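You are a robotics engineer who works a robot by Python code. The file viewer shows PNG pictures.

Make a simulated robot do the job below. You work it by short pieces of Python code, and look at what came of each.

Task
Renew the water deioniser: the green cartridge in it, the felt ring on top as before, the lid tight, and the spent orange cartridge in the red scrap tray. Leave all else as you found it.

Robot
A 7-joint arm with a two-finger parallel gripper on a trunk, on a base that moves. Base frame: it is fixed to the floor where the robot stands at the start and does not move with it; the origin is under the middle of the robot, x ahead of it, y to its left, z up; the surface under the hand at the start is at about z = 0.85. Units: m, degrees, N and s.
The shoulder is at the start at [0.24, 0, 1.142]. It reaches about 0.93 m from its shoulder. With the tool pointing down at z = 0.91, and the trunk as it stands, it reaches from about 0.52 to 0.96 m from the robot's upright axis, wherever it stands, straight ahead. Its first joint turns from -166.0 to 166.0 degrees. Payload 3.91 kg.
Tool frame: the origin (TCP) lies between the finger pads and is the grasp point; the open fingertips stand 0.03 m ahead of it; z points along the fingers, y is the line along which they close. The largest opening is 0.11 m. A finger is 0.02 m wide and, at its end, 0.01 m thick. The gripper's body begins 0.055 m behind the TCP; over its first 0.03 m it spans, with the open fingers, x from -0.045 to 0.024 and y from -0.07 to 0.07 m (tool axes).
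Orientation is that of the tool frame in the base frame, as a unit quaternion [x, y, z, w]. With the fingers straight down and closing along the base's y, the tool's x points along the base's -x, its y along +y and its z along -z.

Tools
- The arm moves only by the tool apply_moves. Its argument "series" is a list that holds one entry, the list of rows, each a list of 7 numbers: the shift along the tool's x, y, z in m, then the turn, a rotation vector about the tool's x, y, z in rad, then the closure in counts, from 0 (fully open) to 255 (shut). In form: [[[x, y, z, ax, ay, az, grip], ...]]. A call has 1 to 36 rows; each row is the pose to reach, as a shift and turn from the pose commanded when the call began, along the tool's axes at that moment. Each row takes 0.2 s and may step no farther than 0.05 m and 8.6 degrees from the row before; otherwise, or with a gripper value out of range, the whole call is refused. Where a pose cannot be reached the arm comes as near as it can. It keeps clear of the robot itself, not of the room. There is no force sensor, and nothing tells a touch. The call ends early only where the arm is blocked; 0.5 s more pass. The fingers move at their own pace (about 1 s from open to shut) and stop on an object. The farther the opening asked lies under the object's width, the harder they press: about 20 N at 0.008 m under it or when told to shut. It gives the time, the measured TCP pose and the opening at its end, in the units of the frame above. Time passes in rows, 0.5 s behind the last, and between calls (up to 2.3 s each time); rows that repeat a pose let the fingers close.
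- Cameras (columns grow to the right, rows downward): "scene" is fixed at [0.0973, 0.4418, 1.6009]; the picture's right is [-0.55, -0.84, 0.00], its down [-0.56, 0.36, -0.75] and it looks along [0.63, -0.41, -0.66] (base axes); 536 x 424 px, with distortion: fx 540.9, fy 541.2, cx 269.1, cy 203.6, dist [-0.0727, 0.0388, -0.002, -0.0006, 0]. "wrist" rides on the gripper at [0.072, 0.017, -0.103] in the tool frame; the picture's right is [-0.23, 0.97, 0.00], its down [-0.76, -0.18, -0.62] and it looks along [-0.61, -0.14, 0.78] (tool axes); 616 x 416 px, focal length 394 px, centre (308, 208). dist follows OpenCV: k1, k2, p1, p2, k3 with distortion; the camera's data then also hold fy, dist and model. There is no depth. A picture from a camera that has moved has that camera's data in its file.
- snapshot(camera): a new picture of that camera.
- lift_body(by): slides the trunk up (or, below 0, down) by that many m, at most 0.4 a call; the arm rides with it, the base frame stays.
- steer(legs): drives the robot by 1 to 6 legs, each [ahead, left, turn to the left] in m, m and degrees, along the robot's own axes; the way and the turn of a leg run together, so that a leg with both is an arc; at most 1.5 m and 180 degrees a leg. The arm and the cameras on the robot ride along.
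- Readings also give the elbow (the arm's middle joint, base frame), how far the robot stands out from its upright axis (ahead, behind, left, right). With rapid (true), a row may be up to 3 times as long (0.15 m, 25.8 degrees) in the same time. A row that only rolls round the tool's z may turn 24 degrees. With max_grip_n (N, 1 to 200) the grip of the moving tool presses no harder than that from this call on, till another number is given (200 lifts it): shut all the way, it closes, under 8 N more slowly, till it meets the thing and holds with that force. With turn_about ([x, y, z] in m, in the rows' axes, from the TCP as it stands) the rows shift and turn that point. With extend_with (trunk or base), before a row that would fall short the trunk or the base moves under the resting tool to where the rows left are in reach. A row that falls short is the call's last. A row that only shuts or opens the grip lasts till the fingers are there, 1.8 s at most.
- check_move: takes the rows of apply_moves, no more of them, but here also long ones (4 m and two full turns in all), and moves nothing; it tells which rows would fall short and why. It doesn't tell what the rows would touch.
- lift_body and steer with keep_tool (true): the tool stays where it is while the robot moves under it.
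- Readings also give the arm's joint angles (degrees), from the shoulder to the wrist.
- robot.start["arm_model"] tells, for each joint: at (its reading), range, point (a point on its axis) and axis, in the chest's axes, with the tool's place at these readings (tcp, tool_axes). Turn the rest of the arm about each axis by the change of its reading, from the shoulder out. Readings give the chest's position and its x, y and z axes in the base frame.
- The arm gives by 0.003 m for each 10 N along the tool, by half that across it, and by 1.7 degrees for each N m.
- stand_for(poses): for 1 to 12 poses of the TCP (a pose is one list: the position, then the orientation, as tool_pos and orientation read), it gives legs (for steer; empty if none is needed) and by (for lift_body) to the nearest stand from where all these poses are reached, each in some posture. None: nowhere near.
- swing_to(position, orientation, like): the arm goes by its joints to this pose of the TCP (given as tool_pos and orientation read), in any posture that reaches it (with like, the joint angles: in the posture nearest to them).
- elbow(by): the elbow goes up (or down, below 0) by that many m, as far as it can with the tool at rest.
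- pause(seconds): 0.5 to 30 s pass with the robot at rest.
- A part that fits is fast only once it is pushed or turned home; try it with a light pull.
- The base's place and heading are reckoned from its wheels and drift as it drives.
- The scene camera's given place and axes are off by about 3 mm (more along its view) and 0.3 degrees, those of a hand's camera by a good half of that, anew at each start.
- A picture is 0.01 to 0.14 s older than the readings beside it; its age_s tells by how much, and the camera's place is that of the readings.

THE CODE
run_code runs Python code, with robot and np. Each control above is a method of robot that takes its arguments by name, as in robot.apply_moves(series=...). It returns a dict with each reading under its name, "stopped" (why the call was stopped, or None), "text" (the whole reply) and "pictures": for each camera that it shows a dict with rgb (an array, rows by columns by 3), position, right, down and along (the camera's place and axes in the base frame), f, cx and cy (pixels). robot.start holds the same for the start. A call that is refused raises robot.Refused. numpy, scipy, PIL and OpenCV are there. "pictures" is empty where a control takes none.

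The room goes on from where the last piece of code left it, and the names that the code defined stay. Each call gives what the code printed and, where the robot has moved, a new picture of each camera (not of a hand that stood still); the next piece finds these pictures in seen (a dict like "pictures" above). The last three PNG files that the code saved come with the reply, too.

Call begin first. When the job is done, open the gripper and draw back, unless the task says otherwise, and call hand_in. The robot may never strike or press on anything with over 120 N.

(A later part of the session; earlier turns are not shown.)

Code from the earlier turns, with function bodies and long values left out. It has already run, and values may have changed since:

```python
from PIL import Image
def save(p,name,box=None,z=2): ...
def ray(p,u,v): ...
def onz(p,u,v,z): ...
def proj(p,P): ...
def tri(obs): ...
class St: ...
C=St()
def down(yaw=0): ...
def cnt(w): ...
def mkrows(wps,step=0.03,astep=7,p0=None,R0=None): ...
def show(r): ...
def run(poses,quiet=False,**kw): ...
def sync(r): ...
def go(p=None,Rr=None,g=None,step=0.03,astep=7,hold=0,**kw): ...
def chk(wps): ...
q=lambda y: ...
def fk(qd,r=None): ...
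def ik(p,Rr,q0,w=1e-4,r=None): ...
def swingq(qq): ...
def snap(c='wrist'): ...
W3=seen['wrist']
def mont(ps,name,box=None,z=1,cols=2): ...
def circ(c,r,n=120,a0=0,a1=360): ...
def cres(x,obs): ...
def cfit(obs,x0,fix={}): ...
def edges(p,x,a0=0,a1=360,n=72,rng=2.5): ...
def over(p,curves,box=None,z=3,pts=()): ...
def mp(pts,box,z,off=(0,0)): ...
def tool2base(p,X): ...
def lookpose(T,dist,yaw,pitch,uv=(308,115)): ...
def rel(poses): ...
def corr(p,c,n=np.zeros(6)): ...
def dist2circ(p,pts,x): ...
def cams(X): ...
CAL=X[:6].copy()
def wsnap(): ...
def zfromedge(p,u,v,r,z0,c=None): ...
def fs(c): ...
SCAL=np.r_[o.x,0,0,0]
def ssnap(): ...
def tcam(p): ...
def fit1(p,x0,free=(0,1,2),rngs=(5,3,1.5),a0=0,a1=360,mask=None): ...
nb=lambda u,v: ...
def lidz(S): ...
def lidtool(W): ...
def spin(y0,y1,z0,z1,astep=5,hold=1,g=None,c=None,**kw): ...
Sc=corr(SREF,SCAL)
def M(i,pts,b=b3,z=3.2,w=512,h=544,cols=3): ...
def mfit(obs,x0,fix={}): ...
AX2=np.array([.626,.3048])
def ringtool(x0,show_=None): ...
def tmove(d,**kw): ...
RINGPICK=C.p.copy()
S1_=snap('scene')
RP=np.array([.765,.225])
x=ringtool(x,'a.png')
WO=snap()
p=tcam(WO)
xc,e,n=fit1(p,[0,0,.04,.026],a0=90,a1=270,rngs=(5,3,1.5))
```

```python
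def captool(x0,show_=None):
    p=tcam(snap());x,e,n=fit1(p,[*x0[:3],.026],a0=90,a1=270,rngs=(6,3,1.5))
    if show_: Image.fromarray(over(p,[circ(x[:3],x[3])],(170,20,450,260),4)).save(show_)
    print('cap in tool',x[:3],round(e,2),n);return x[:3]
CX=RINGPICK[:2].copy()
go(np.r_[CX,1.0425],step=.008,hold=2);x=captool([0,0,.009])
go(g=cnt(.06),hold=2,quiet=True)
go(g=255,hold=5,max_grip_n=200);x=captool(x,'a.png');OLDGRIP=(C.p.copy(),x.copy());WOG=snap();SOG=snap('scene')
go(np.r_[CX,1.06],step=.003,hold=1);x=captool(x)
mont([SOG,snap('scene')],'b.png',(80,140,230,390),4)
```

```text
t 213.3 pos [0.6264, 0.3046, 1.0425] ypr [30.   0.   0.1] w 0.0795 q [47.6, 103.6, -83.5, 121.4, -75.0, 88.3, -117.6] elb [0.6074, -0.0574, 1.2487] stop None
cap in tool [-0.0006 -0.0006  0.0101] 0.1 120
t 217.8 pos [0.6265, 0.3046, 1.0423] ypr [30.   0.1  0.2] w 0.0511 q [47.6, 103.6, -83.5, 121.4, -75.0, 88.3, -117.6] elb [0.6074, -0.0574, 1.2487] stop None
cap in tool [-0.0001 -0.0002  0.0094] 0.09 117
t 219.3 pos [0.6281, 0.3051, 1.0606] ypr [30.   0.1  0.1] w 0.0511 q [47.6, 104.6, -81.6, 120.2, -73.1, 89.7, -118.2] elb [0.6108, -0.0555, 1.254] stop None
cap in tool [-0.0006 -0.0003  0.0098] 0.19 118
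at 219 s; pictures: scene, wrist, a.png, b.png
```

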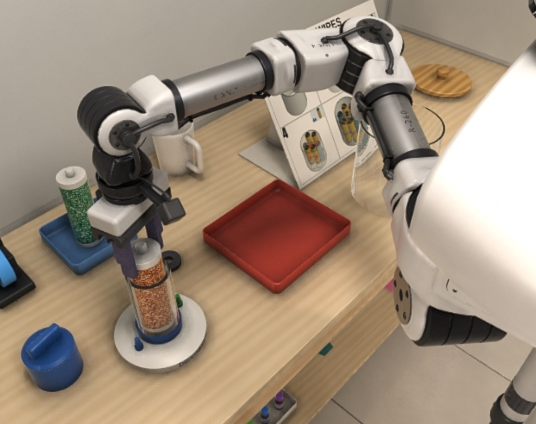

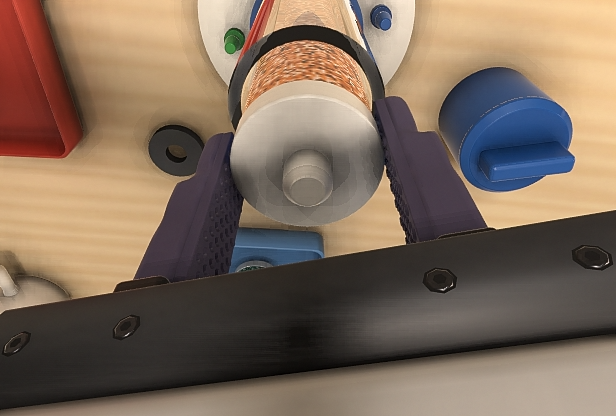

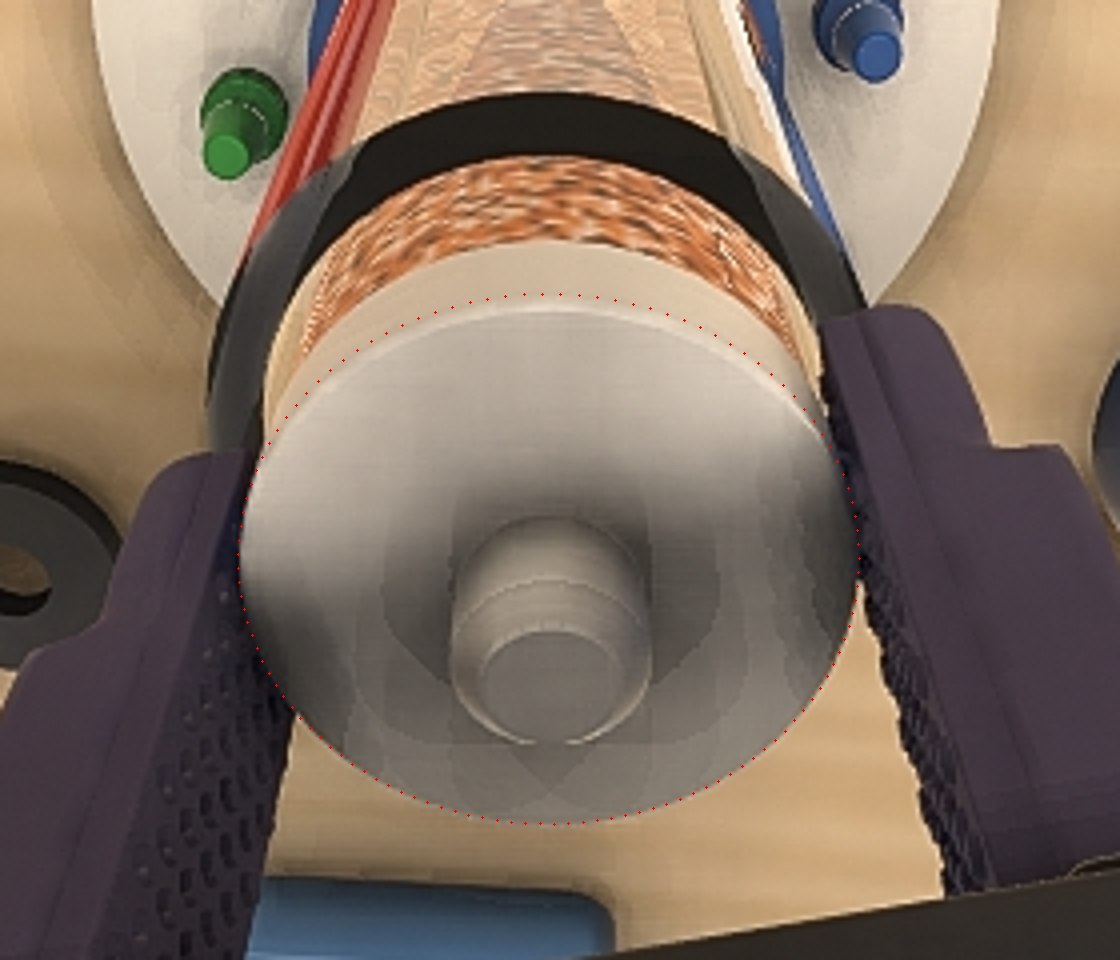

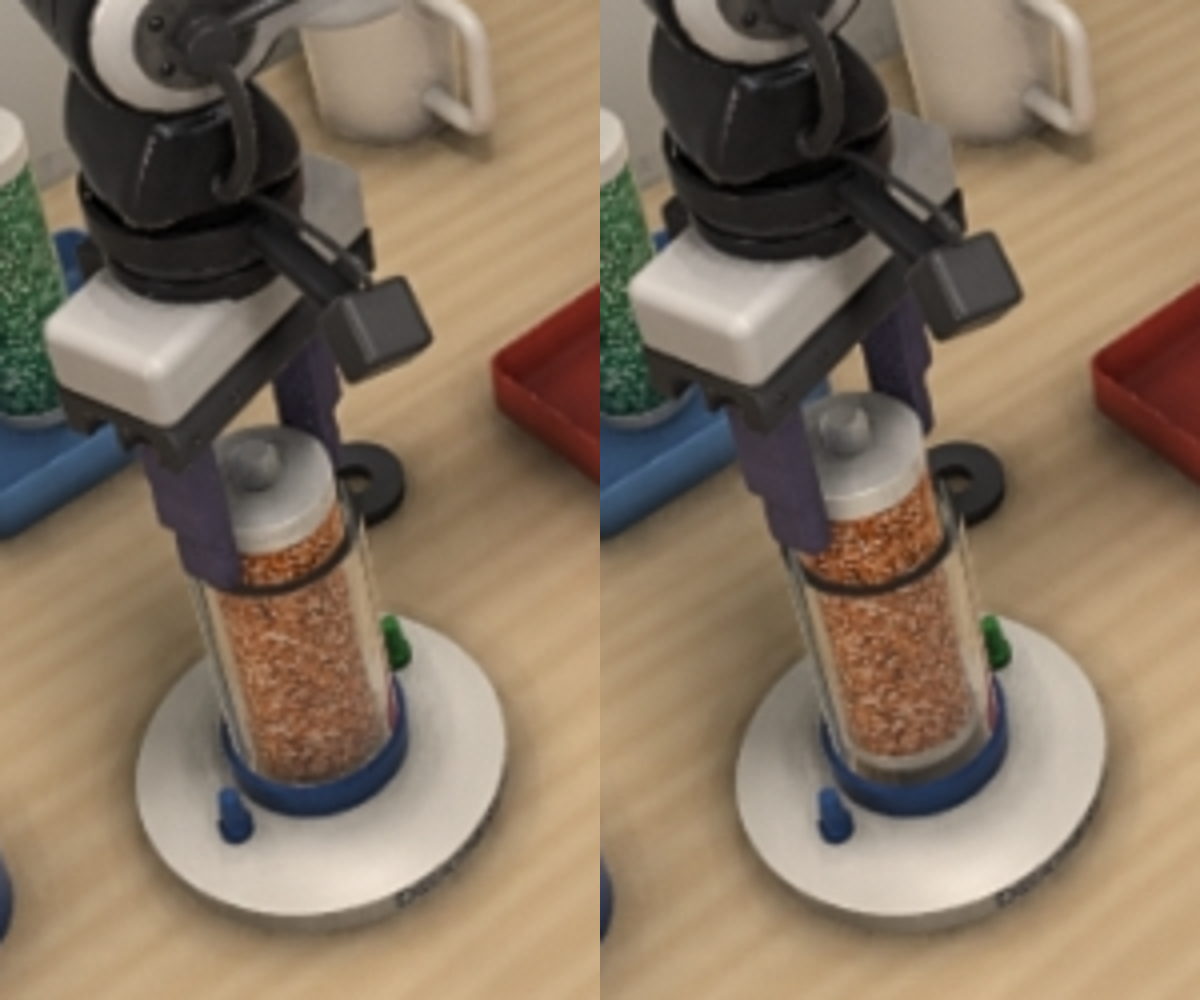

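```python
chk([(np.r_[CX,1.23],down(30))])
go(np.r_[CX,1.15],step=.008,quiet=True)
go(np.r_[CX,1.19],step=.008,hold=1);WO1=snap();SO1=snap('scene')
go(np.r_[CX,1.22],step=.008,hold=1);x=captool(x);WO2=snap();SO2=snap('scene')
mont([SO1,SO2],'b.png',(60,90,230,390),3.6)
mont([WO1,WO2],'a.png',(200,0,420,240),3.3)
```

```text
every row is in reach
t 223.5 pos [0.6298, 0.3039, 1.1909] ypr [30.   0.   0.1] w 0.0511 q [47.3, 113.1, -68.5, 110.3, -60.4, 100.3, -121.7] elb [0.5882, -0.0456, 1.3128] stop None
t 224.8 pos [0.6272, 0.3036, 1.2204] ypr [30.   0.1 -0. ] w 0.0511 q [47.0, 114.9, -65.9, 107.5, -58.2, 103.1, -122.3] elb [0.5811, -0.043, 1.3228] stop None
cap in tool [-0.0008 -0.0003  0.01  ] 0.15 117
at 225 s; pictures: scene, wrist, b.png, a.png
```

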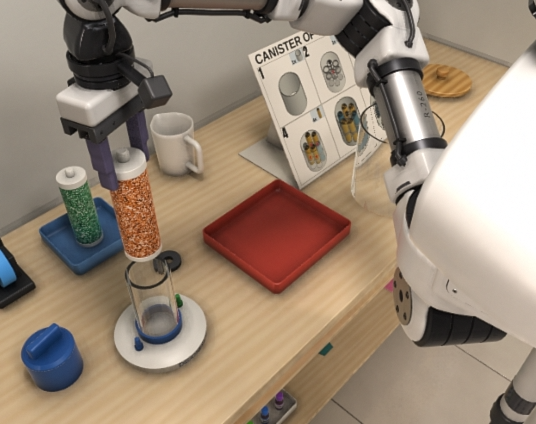

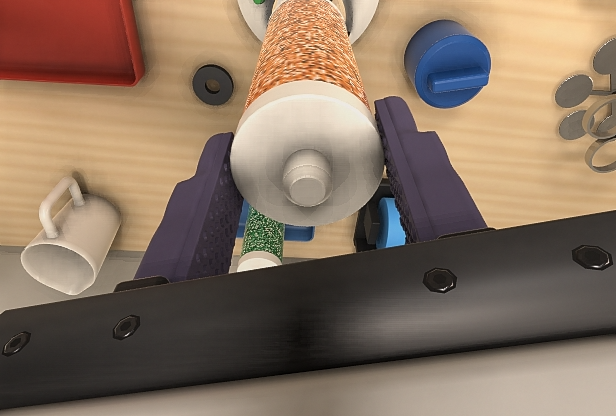

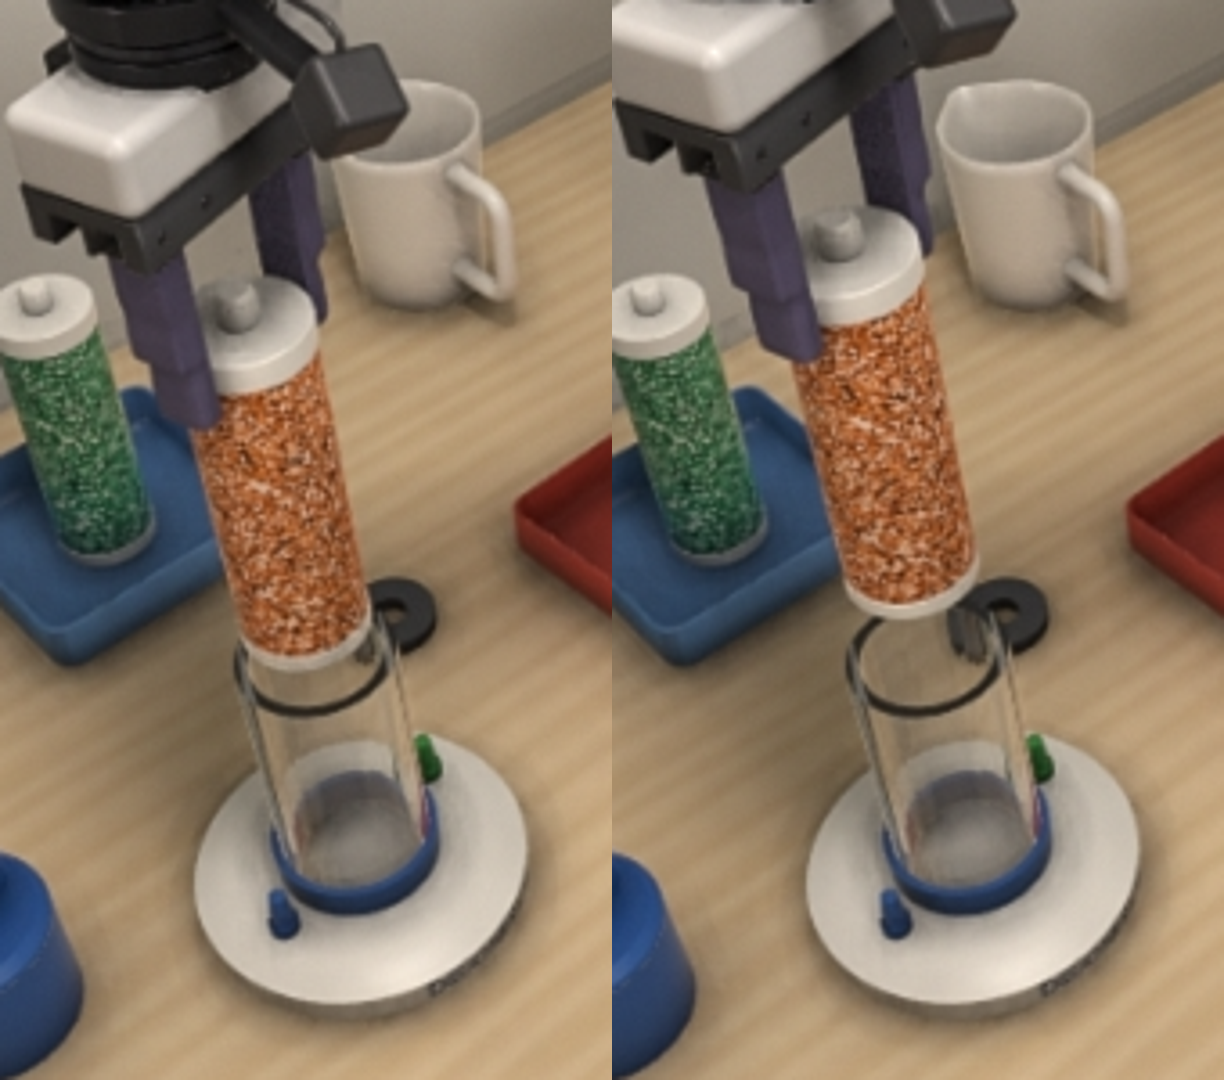

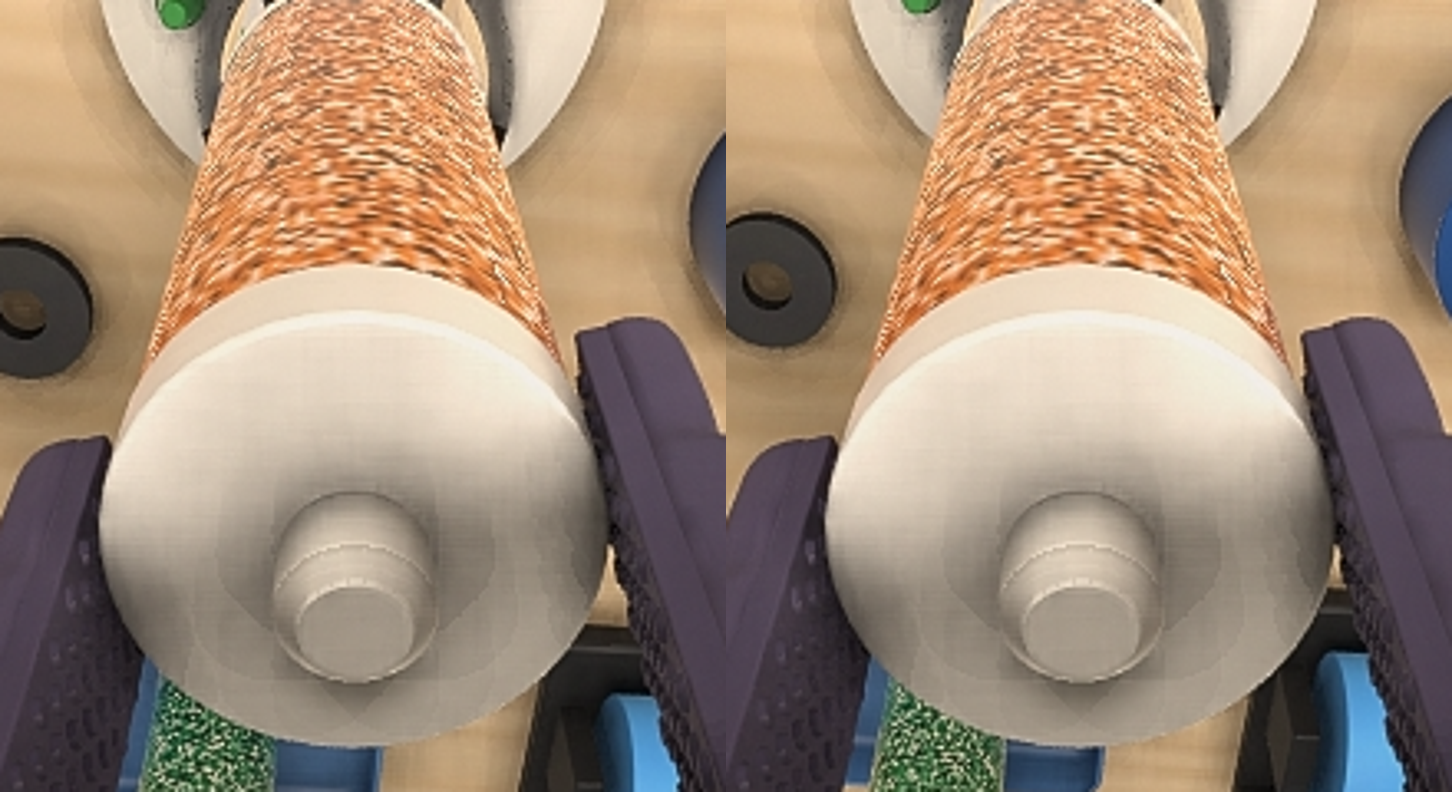

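```python
b4=(60,90)
q2=corr(SO2,SCAL);q1=corr(SO1,SCAL)
xo=fit1(q2,[*AX2,1.05,.026],free=(2,),a0=120,a1=220,rngs=(4,2,1.5));print(xo)
print(mfit([(q2,mp([(900,617),(850,600),(960,597)],b4,3.6,(612,0)))],[*AX2,1.05,.026],{0:AX2[0],1:AX2[1],3:.026}))
print('rim',mfit([(q2,mp([(848,670),(910,715),(1000,650),(870,705),(970,695)],b4,3.6,(612,0)))],[*AX2,1.0,.033],{0:AX2[0],1:AX2[1],3:.033}))
for uv in[(203,232),(277,286),(351,225),(277,181)]:print(onz(Sc,*uv,.872))
for uv in[(302,190),(407,121)]:print('poster foot',onz(Sc,*uv,.85))
TP=np.array([.69,.035])
go(np.r_[TP,1.22],down(0),step=.02)
go(np.r_[TP,1.06],step=.015,hold=1);x=captool(x)
save(snap('scene'),'a.png',(170,60,420,320),4)
```

```text
(array([0.626 , 0.3048, 1.0552, 0.026 ]), np.float64(0.5951237869374173), 120)
(array([0.626 , 0.3048, 1.0561, 0.026 ]), np.float64(0.79))
rim (array([0.626 , 0.3048, 1.0079, 0.033 ]), np.float64(0.89))
[0.7798 0.1419 0.872 ]
[0.5902 0.0966 0.872 ]
[ 0.6386 -0.1103  0.872 ]
[ 0.831  -0.0642  0.872 ]
poster foot [ 0.7981 -0.1076  0.85  ]
poster foot [ 0.873  -0.4927  0.85  ]
t 228.0 pos [0.6914, 0.0353, 1.221] ypr [0.1 0.2 0.1] w 0.0511 q [83.6, 110.0, -63.0, 106.7, -61.4, 108.1, -129.2] elb [0.4544, -0.2076, 1.3005] stop None
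t 230.7 pos [0.6902, 0.0356, 1.0587] ypr [0.1 0.2 0.1] w 0.0511 q [86.1, 98.2, -78.0, 120.4, -76.5, 96.2, -126.1] elb [0.4526, -0.2319, 1.2184] stop None
cap in tool [-0.0002 -0.0003  0.0095] 0.1 116
at 231 s; pictures: scene, wrist, a.png
```

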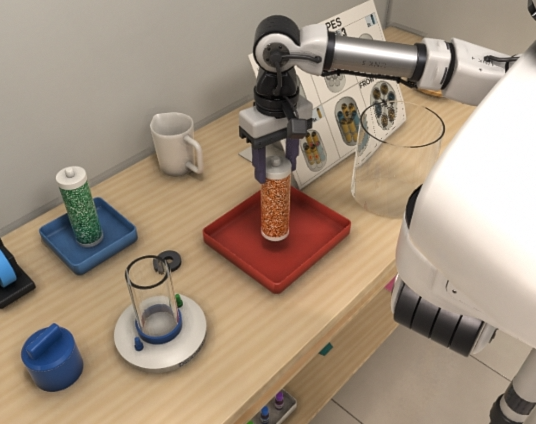

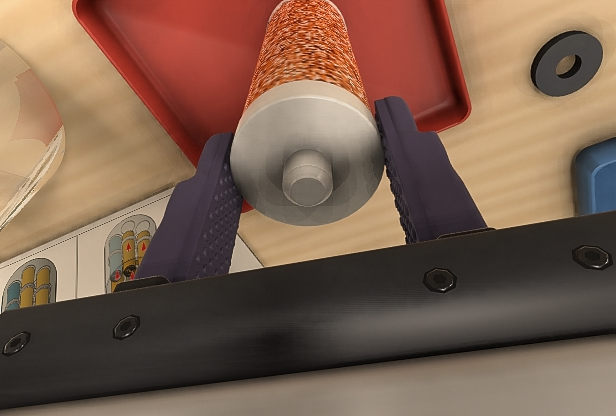

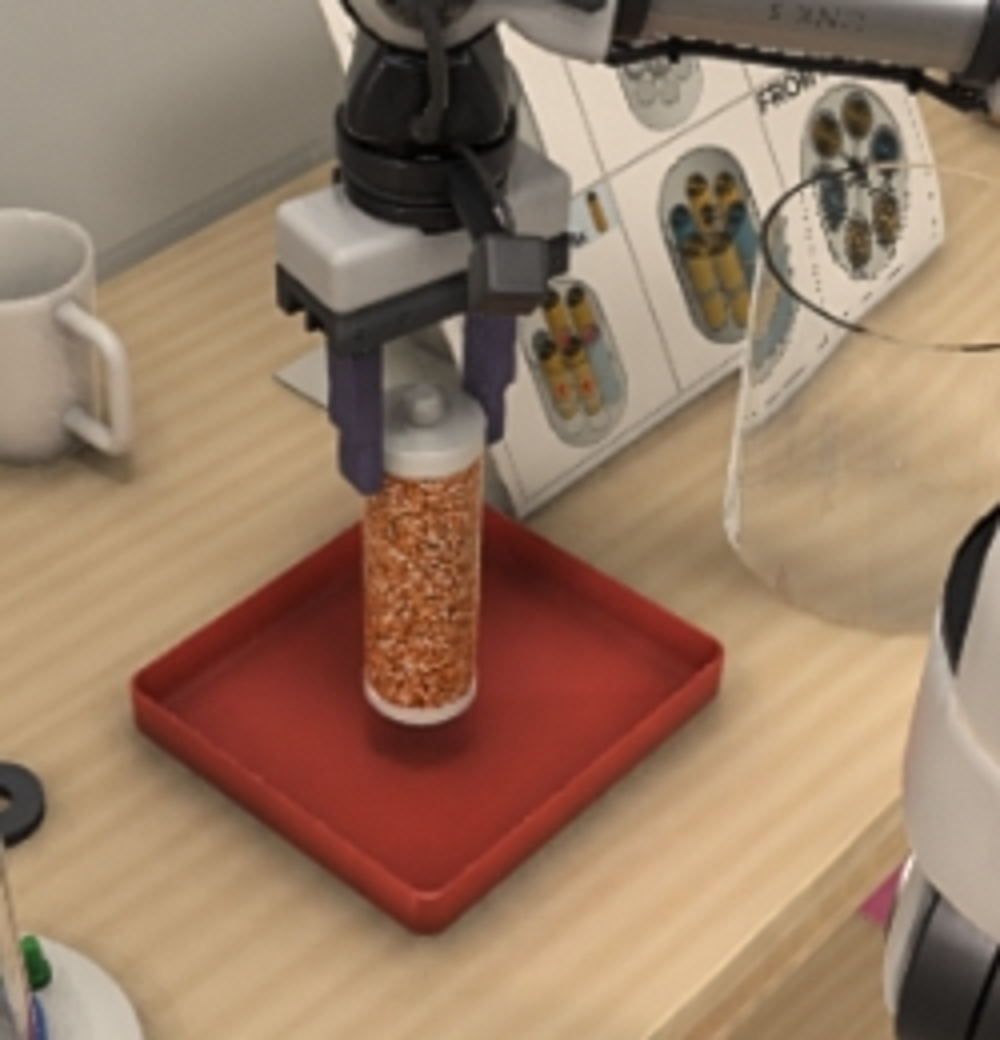

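```python
TP=np.array([.70,.025])
go(np.r_[TP,1.032],step=.008,hold=1)
def botz(c,z0):
    S=ssnap();return fit1(S,[*c,z0,.026],free=(2,),a0=100,a1=200,rngs=(3,2,1.5))[0][2].round(4)
print(botz(TP,.867))
for z in(1.026,1.023,1.020,1.017,1.014):
    r=go(np.r_[TP,z],hold=1);print(z,botz(TP,max(z-.165,.853)),r['chest axes'][0][2]);x=captool(x)
    if r['tool_pos'][2]-z>.0022: break
```

```text
t 232.0 pos [0.701, 0.0245, 1.031] ypr [0.1 0.2 0.1] w 0.0511 q [86.5, 96.1, -81.5, 119.3, -80.3, 94.4, -128.2] elb [0.4518, -0.2383, 1.2034] stop None
0.8654
t 232.7 pos [0.7001, 0.0253, 1.0268] ypr [0.1 0.1 0.1] w 0.0511 q [86.5, 95.7, -82.1, 119.5, -80.9, 94.1, -128.2] elb [0.4525, -0.2351, 1.2017] stop None
1.026 0.8597 -0.0001
cap in tool [ 0.0001 -0.0002  0.0091] 0.15 114
t 233.2 pos [0.701, 0.0252, 1.0225] ypr [0.1 0.1 0.1] w 0.0511 q [86.5, 95.5, -82.4, 119.5, -81.2, 93.9, -128.2] elb [0.4502, -0.2366, 1.1998] stop None
1.023 0.8577 -0.0001
cap in tool [-0.0001 -0.0003  0.0093] 0.15 118
t 233.7 pos [0.701, 0.0253, 1.0236] ypr [ 0.1 -0.2  0. ] w 0.0511 q [86.6, 95.5, -82.5, 119.8, -81.5, 93.7, -128.0] elb [0.4502, -0.2366, 1.1998] stop None
1.02 0.8573 0.0006
cap in tool [ 0.0001 -0.0003  0.0092] 0.14 117
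at 234 s; pictures: scene, wrist
```

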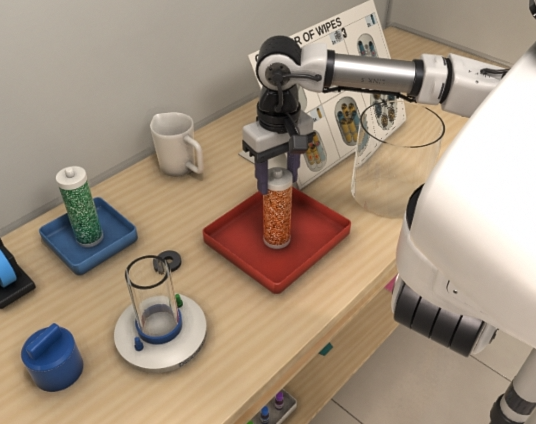

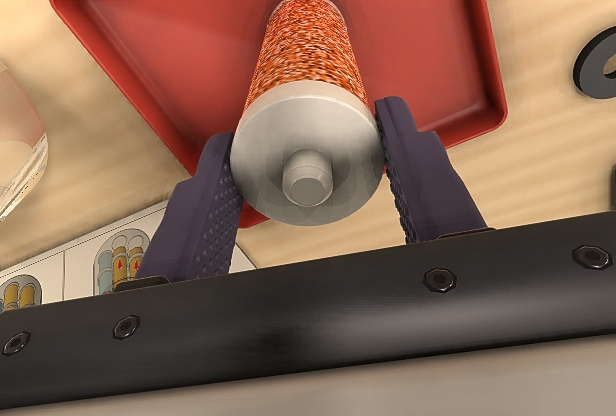

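```python
go(np.r_[TP,1.0218],quiet=True)
go(g=cnt(.056),hold=3,quiet=True);go(g=cnt(.085),hold=3);x=captool(x)
go(np.r_[TP,1.08],step=.01,quiet=True)
go(np.r_[TP,1.13],quiet=True)
print(tri([(corr(W3,CAL),314,194),(Sc,89.5,238)]))
print(mfit([(Sc,mp([(104,112),(228,105),(165,64),(170,140)],(30,150),4))],[.906,.33,1.012,.026],{3:.026,2:1.013}))
go([.78,.25,1.13],down(20))
go([.885,.32,1.10],down(20),hold=2)
```

```text
t 237.0 pos [0.6996, 0.0261, 1.02] ypr [ 0.  -0.2 -0. ] w 0.0853 q [86.7, 95.4, -82.6, 120.1, -81.7, 93.6, -127.9] elb [0.4512, -0.2326, 1.1969] stop None
cap in tool [-0.0006 -0.0008  0.0074] 0.1 120
(array([0.8857, 0.3286, 0.8659]), [array([2.4426, 2.4151]), array([2.7025, 0.8028])])
(array([0.9004, 0.3287, 1.013 , 0.026 ]), np.float64(0.8))
t 241.8 pos [0.7774, 0.2499, 1.1276] ypr [19.9  0.4 -0.2] w 0.0853 q [48.1, 106.1, -79.7, 92.8, -72.9, 99.4, -134.2] elb [0.6033, -0.0575, 1.2678] stop None
t 243.8 pos [0.8871, 0.3209, 1.0987] ypr [19.8  0.2 -0.2] w 0.0853 q [26.9, 103.1, -87.5, 59.1, -79.7, 99.1, -148.4] elb [0.6412, 0.0652, 1.2425] stop None
at 244 s; pictures: scene, wrist
```

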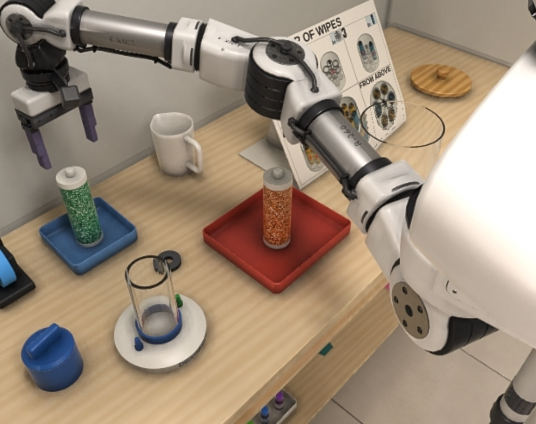

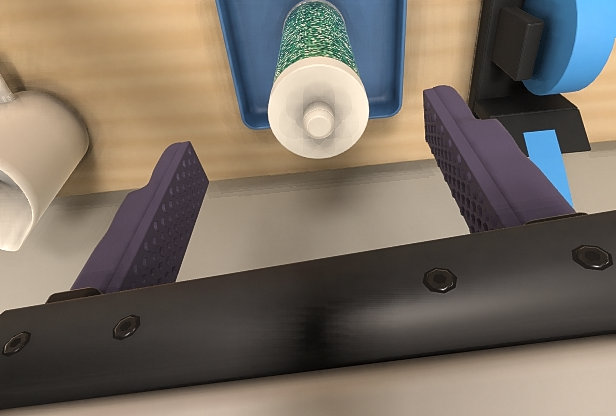

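```python
p=tcam(seen['wrist'])
x0,e=mfit([(p,[(268,106),(369,105),(318,158),(318,56)])],[0,0,.08,.026],{3:.026});print(x0,e)
x=captool(x0)
tmove(x-[0,0,.055],step=.015,hold=2);x=captool([0,0,.055])
tmove(x-[0,0,.03],step=.008,hold=2);x=captool([0,0,.03])
tmove(x-[0,0,.0095],step=.006,hold=2);x=captool([0,0,.0095],'a.png')
```

```text
[-0.0139  0.0026  0.0834  0.026 ] 2.08
cap in tool [-0.0177  0.0016  0.0861] 0.1 120
t 244.9 pos [0.903, 0.3278, 1.0695] ypr [19.9  0.3 -0.2] w 0.0853 q [24.1, 100.6, -89.3, 54.3, -81.5, 97.0, -150.9] elb [0.6431, 0.0824, 1.2281] stop None
cap in tool [0.0004 0.0004 0.0559] 0.09 120
t 246.1 pos [0.9014, 0.3286, 1.0411] ypr [19.8  0.3 -0.1] w 0.0853 q [25.1, 98.6, -90.3, 56.7, -82.5, 94.8, -149.8] elb [0.6468, 0.0752, 1.2144] stop None
cap in tool [-0.0015 -0.0001  0.028 ] 0.1 120
t 247.4 pos [0.9022, 0.3302, 1.0234] ypr [19.8  0.3 -0.1] w 0.0853 q [25.1, 97.3, -91.0, 57.2, -83.2, 93.4, -149.4] elb [0.6461, 0.0726, 1.2081] stop None
cap in tool [-0.0008 -0.0016  0.0108] 0.11 120
at 247 s; pictures: scene, wrist, a.png
```

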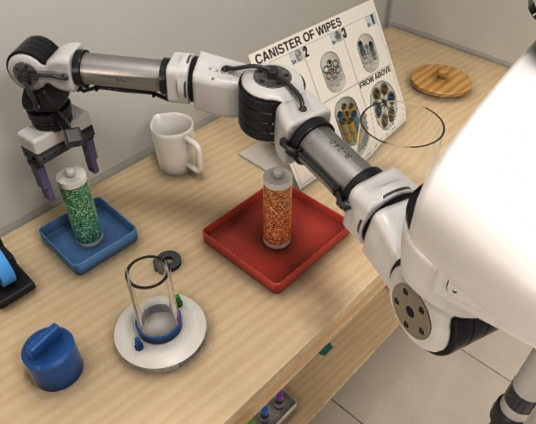

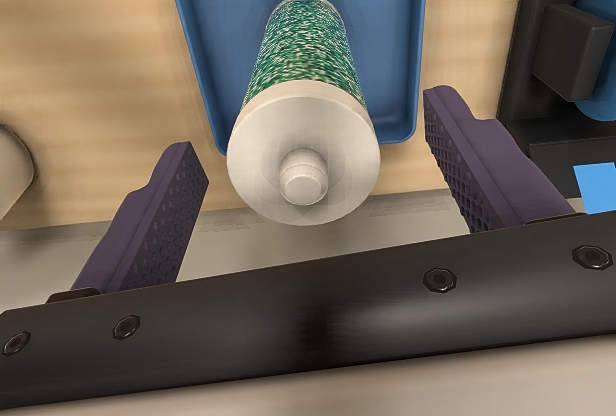

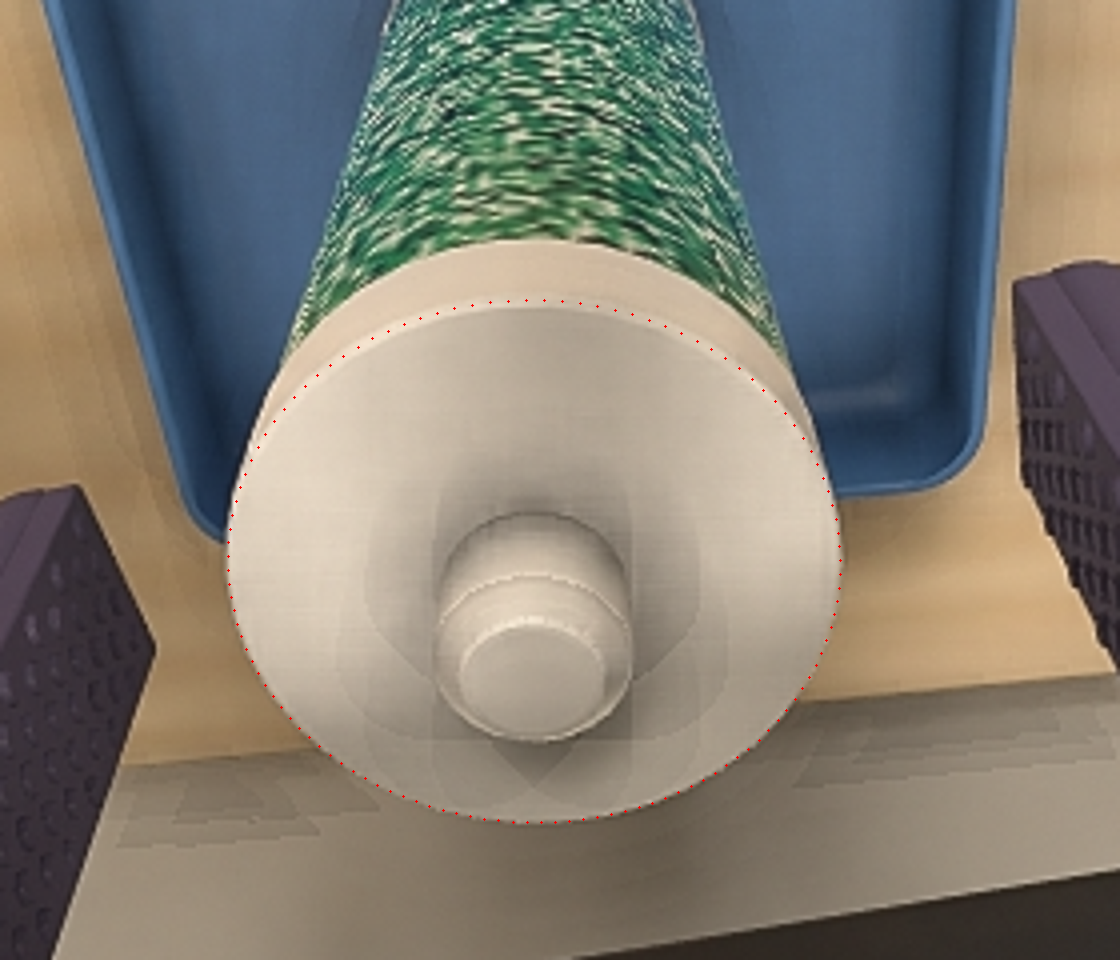

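```python
tmove((x-[0,0,.0095])*[1,1,.7],hold=2);x=captool([0,0,.0095])
go(g=cnt(.06),hold=2,quiet=True)
go(g=255,hold=5);x=captool(x)
GP=C.p.copy()
go(GP+[0,0,.015],step=.004,quiet=True)
go(GP+[0,0,.06],step=.012,hold=1);x=captool(x)
go([.76,.30,1.22],down(25),step=.02)
go(np.r_[CX,1.22],down(30),step=.02,hold=2);x=captool(x);WG2=snap();SG2=snap('scene')
mont([SO2,SG2],'b.png',(60,90,230,390),3.6)
mont([WO2,WG2],'a.png',(200,0,420,240),3.3)
```

```text
t 248.1 pos [0.9032, 0.329, 1.0214] ypr [19.9  0.3 -0.1] w 0.0853 q [25.0, 97.1, -91.1, 56.8, -83.3, 93.3, -149.8] elb [0.645, 0.0765, 1.202] stop None
cap in tool [ 0.0004 -0.0002  0.0088] 0.1 120
t 251.1 pos [0.9031, 0.3291, 1.0215] ypr [19.9  0.3 -0.1] w 0.0512 q [25.0, 97.1, -91.1, 56.8, -83.3, 93.3, -149.8] elb [0.6451, 0.0762, 1.2038] stop None
cap in tool [ 0.     -0.0004  0.0092] 0.12 117
t 253.8 pos [0.9031, 0.3272, 1.0825] ypr [19.9  0.3 -0.1] w 0.0512 q [23.7, 101.7, -88.9, 53.2, -81.1, 98.2, -151.4] elb [0.6437, 0.0825, 1.2312] stop None
cap in tool [ 0.0001 -0.0004  0.0091] 0.17 119
t 256.2 pos [0.7592, 0.3003, 1.2164] ypr [25.1  0.2 -0.3] w 0.0512 q [39.7, 112.8, -74.7, 84.0, -67.9, 106.8, -136.3] elb [0.6053, -0.0035, 1.3076] stop None
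t 258.1 pos [0.6274, 0.3049, 1.2197] ypr [29.9 -0.1  0. ] w 0.0512 q [46.3, 114.2, -65.5, 107.3, -58.9, 103.7, -121.5] elb [0.5873, -0.0422, 1.323] stop None
cap in tool [ 0.0005 -0.0003  0.0087] 0.11 119
at 258 s; pictures: scene, wrist, b.png, a.png
```

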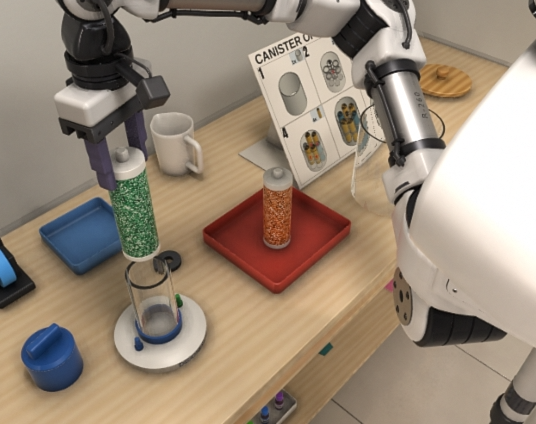

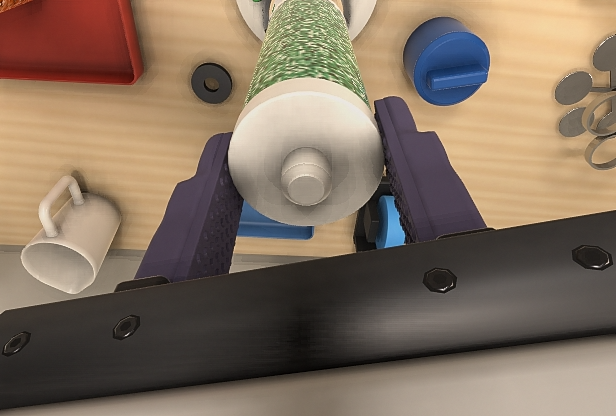

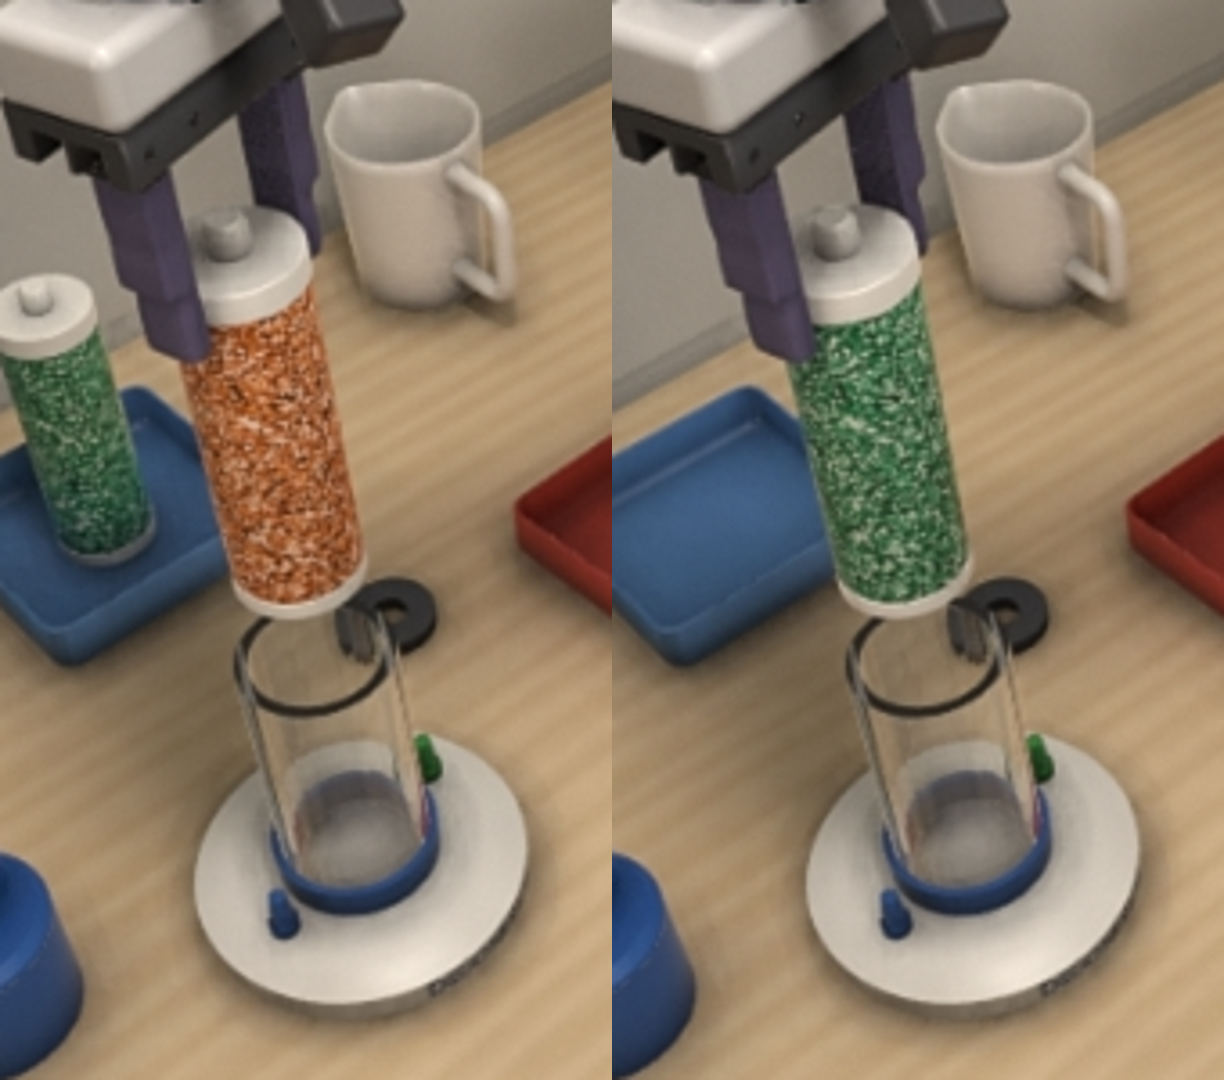

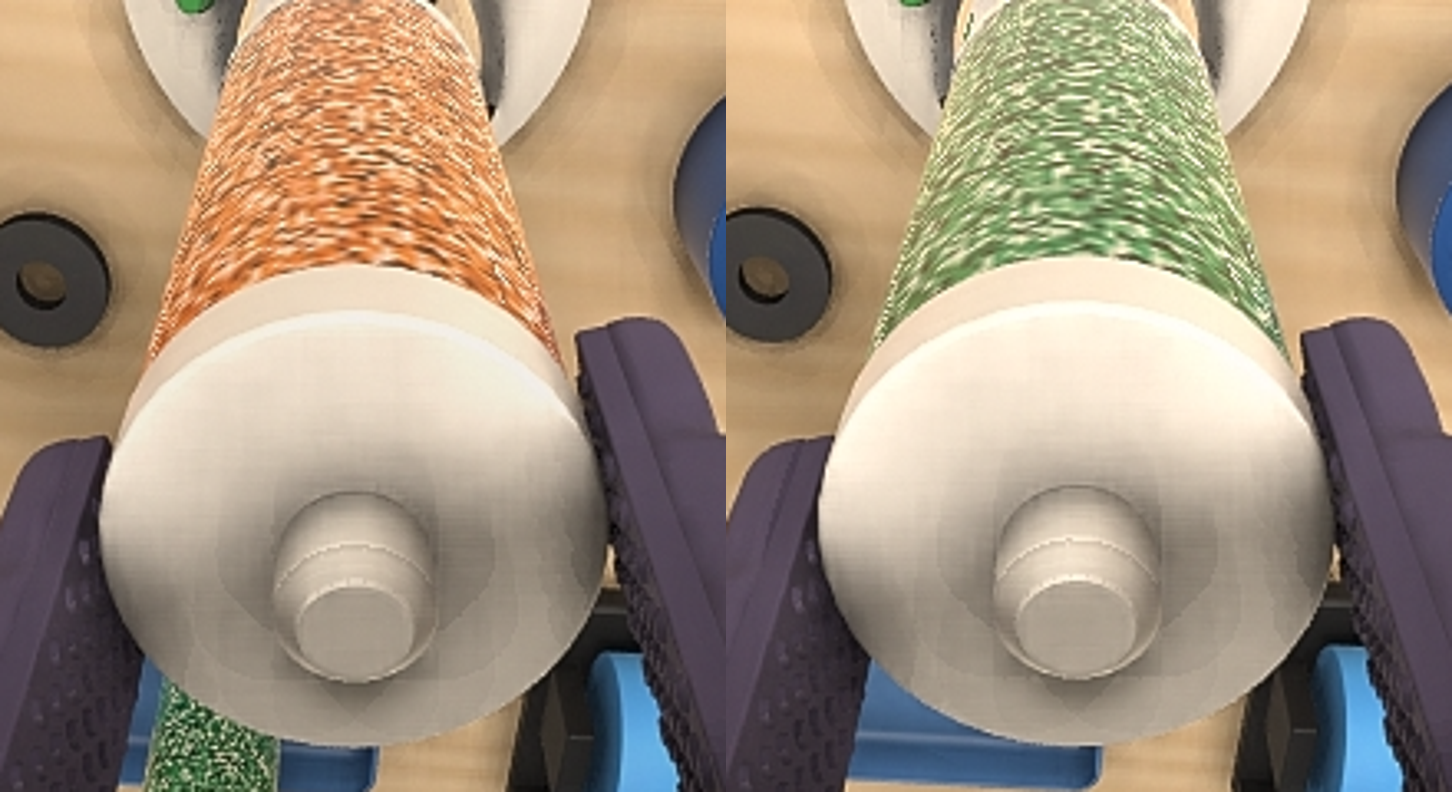

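```python
go(np.r_[CX,1.19],step=.008,hold=2);WG1=snap();SG1=snap('scene')
go(np.r_[CX,1.181],step=.004,hold=2);WG0=snap();SG0=snap('scene')
mont([SO1,SG1,SG0],'b.png',(115,235,185,305),7,cols=3)
mont([WO1,WG1,WG0],'a.png',(245,0,370,70),6,cols=1)
```

```text
t 259.3 pos [0.6287, 0.3042, 1.1878] ypr [29.8 -0.1  0. ] w 0.0512 q [47.1, 112.4, -68.1, 110.7, -61.0, 100.8, -120.9] elb [0.594, -0.0447, 1.3119] stop None
t 260.4 pos [0.6292, 0.3037, 1.1805] ypr [29.8 -0.1  0. ] w 0.0512 q [47.1, 111.8, -68.8, 111.4, -61.7, 100.1, -120.7] elb [0.5924, -0.0436, 1.3049] stop None
at 260 s; pictures: scene, wrist, b.png, a.png
```

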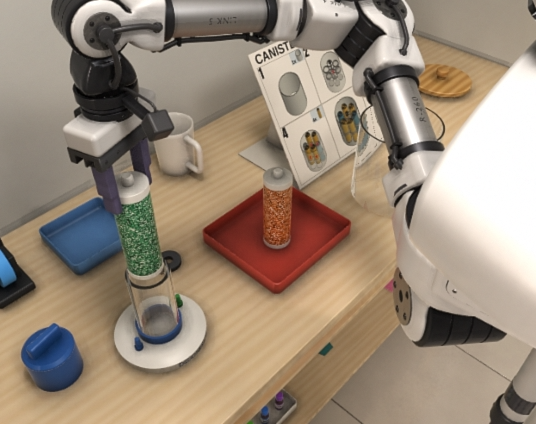

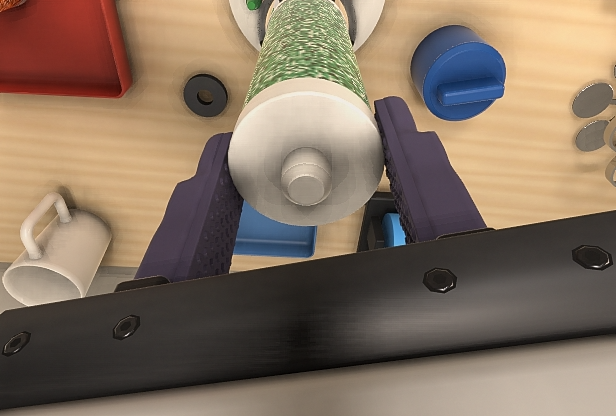

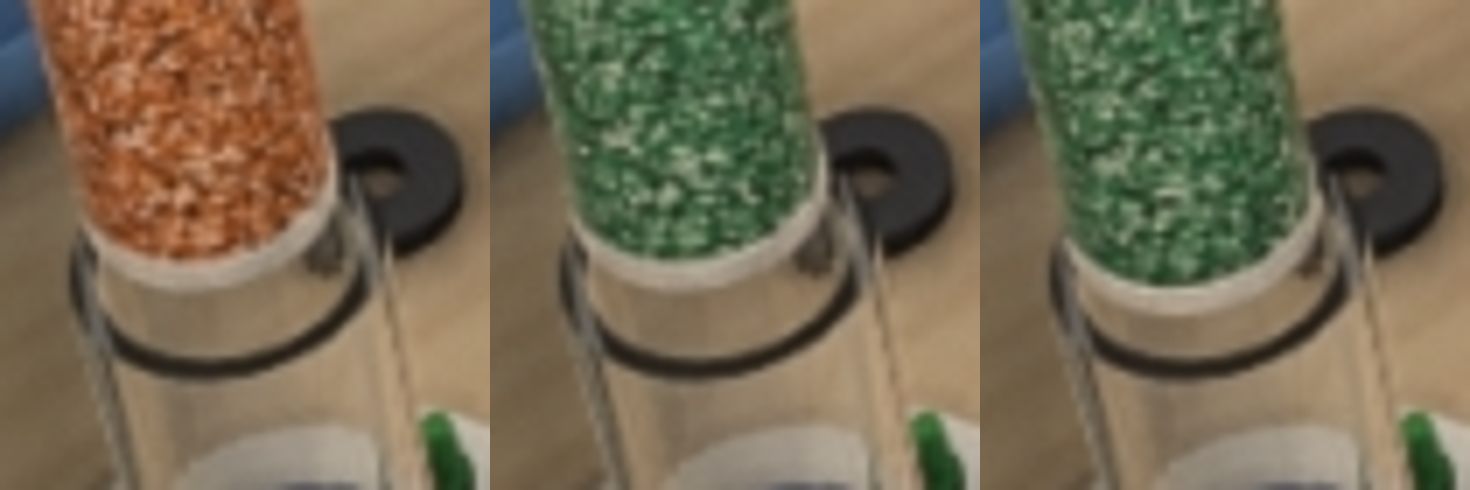

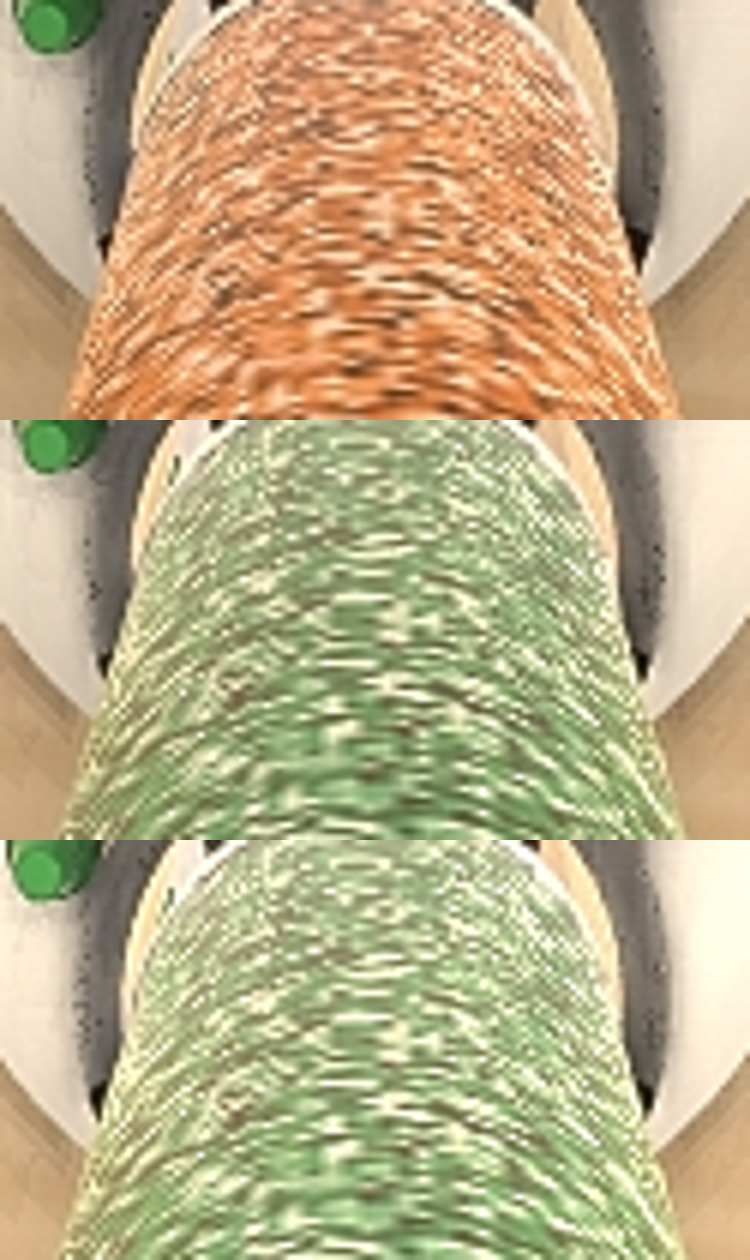

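```python
for z,st in((1.172,.003),(1.164,.003),(1.15,.004),(1.12,.006),(1.085,.006),(1.062,.006),(1.052,.004),(1.046,.003)):
    r=go(np.r_[CX,z],step=st,hold=1);x=captool(x)
    if r['tool_pos'][2]-z>.003 or x[2]<.006 or r['stopped']: print('halt');break
mont([SOG,snap('scene')],'b.png',(80,140,230,390),4)
```

```text
t 261.3 pos [0.6279, 0.3046, 1.1709] ypr [29.8 -0.1  0. ] w 0.0512 q [47.3, 111.1, -69.5, 112.4, -62.5, 99.4, -120.4] elb [0.5927, -0.05, 1.3015] stop None
cap in tool [ 0.0001 -0.0004  0.0091] 0.1 120
t 262.3 pos [0.6287, 0.3047, 1.1637] ypr [29.9 -0.1  0. ] w 0.0512 q [47.4, 110.6, -70.1, 113.2, -63.1, 98.8, -120.1] elb [0.5939, -0.0486, 1.2962] stop None
cap in tool [ 0.     -0.0004  0.0092] 0.1 120
t 263.6 pos [0.6296, 0.3049, 1.1491] ypr [29.9 -0.1  0. ] w 0.0512 q [47.3, 109.6, -71.5, 114.3, -64.6, 97.7, -119.7] elb [0.595, -0.0523, 1.2867] stop None
cap in tool [ 0.0002 -0.0004  0.009 ] 0.2 119
t 265.1 pos [0.6276, 0.305, 1.1183] ypr [29.9 -0.1  0. ] w 0.0512 q [47.6, 107.9, -74.6, 116.9, -67.2, 94.9, -119.0] elb [0.6006, -0.0517, 1.2796] stop None
cap in tool [ 0.0004 -0.0004  0.0088] 0.18 118
t 266.6 pos [0.6284, 0.3039, 1.0825] ypr [29.8 -0.1  0. ] w 0.0512 q [47.7, 105.5, -78.3, 119.2, -70.9, 92.3, -118.3] elb [0.604, -0.0576, 1.2641] stop None
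cap in tool [ 0.0004 -0.0004  0.0088] 0.17 118
t 267.8 pos [0.6283, 0.3037, 1.0605] ypr [29.9 -0.1  0. ] w 0.0512 q [47.6, 103.9, -81.0, 120.4, -73.6, 90.5, -117.6] elb [0.6091, -0.0548, 1.2532] stop None
cap in tool [ 0.0005 -0.0003  0.0088] 0.14 117
t 268.7 pos [0.6292, 0.3043, 1.0509] ypr [29.8 -0.1  0. ] w 0.0512 q [47.6, 103.3, -82.1, 121.0, -74.7, 89.7, -117.4] elb [0.6096, -0.0584, 1.2484] stop None
cap in tool [ 0.001  -0.0002  0.0084] 0.11 119
t 269.4 pos [0.6288, 0.3032, 1.0453] ypr [29.9 -0.1  0. ] w 0.0512 q [47.5, 102.9, -82.8, 121.2, -75.5, 89.3, -117.3] elb [0.6112, -0.0569, 1.2441] stop None
cap in tool [ 0.0012 -0.0002  0.0082] 0.18 119
at 269 s; pictures: scene, wrist, b.png
```

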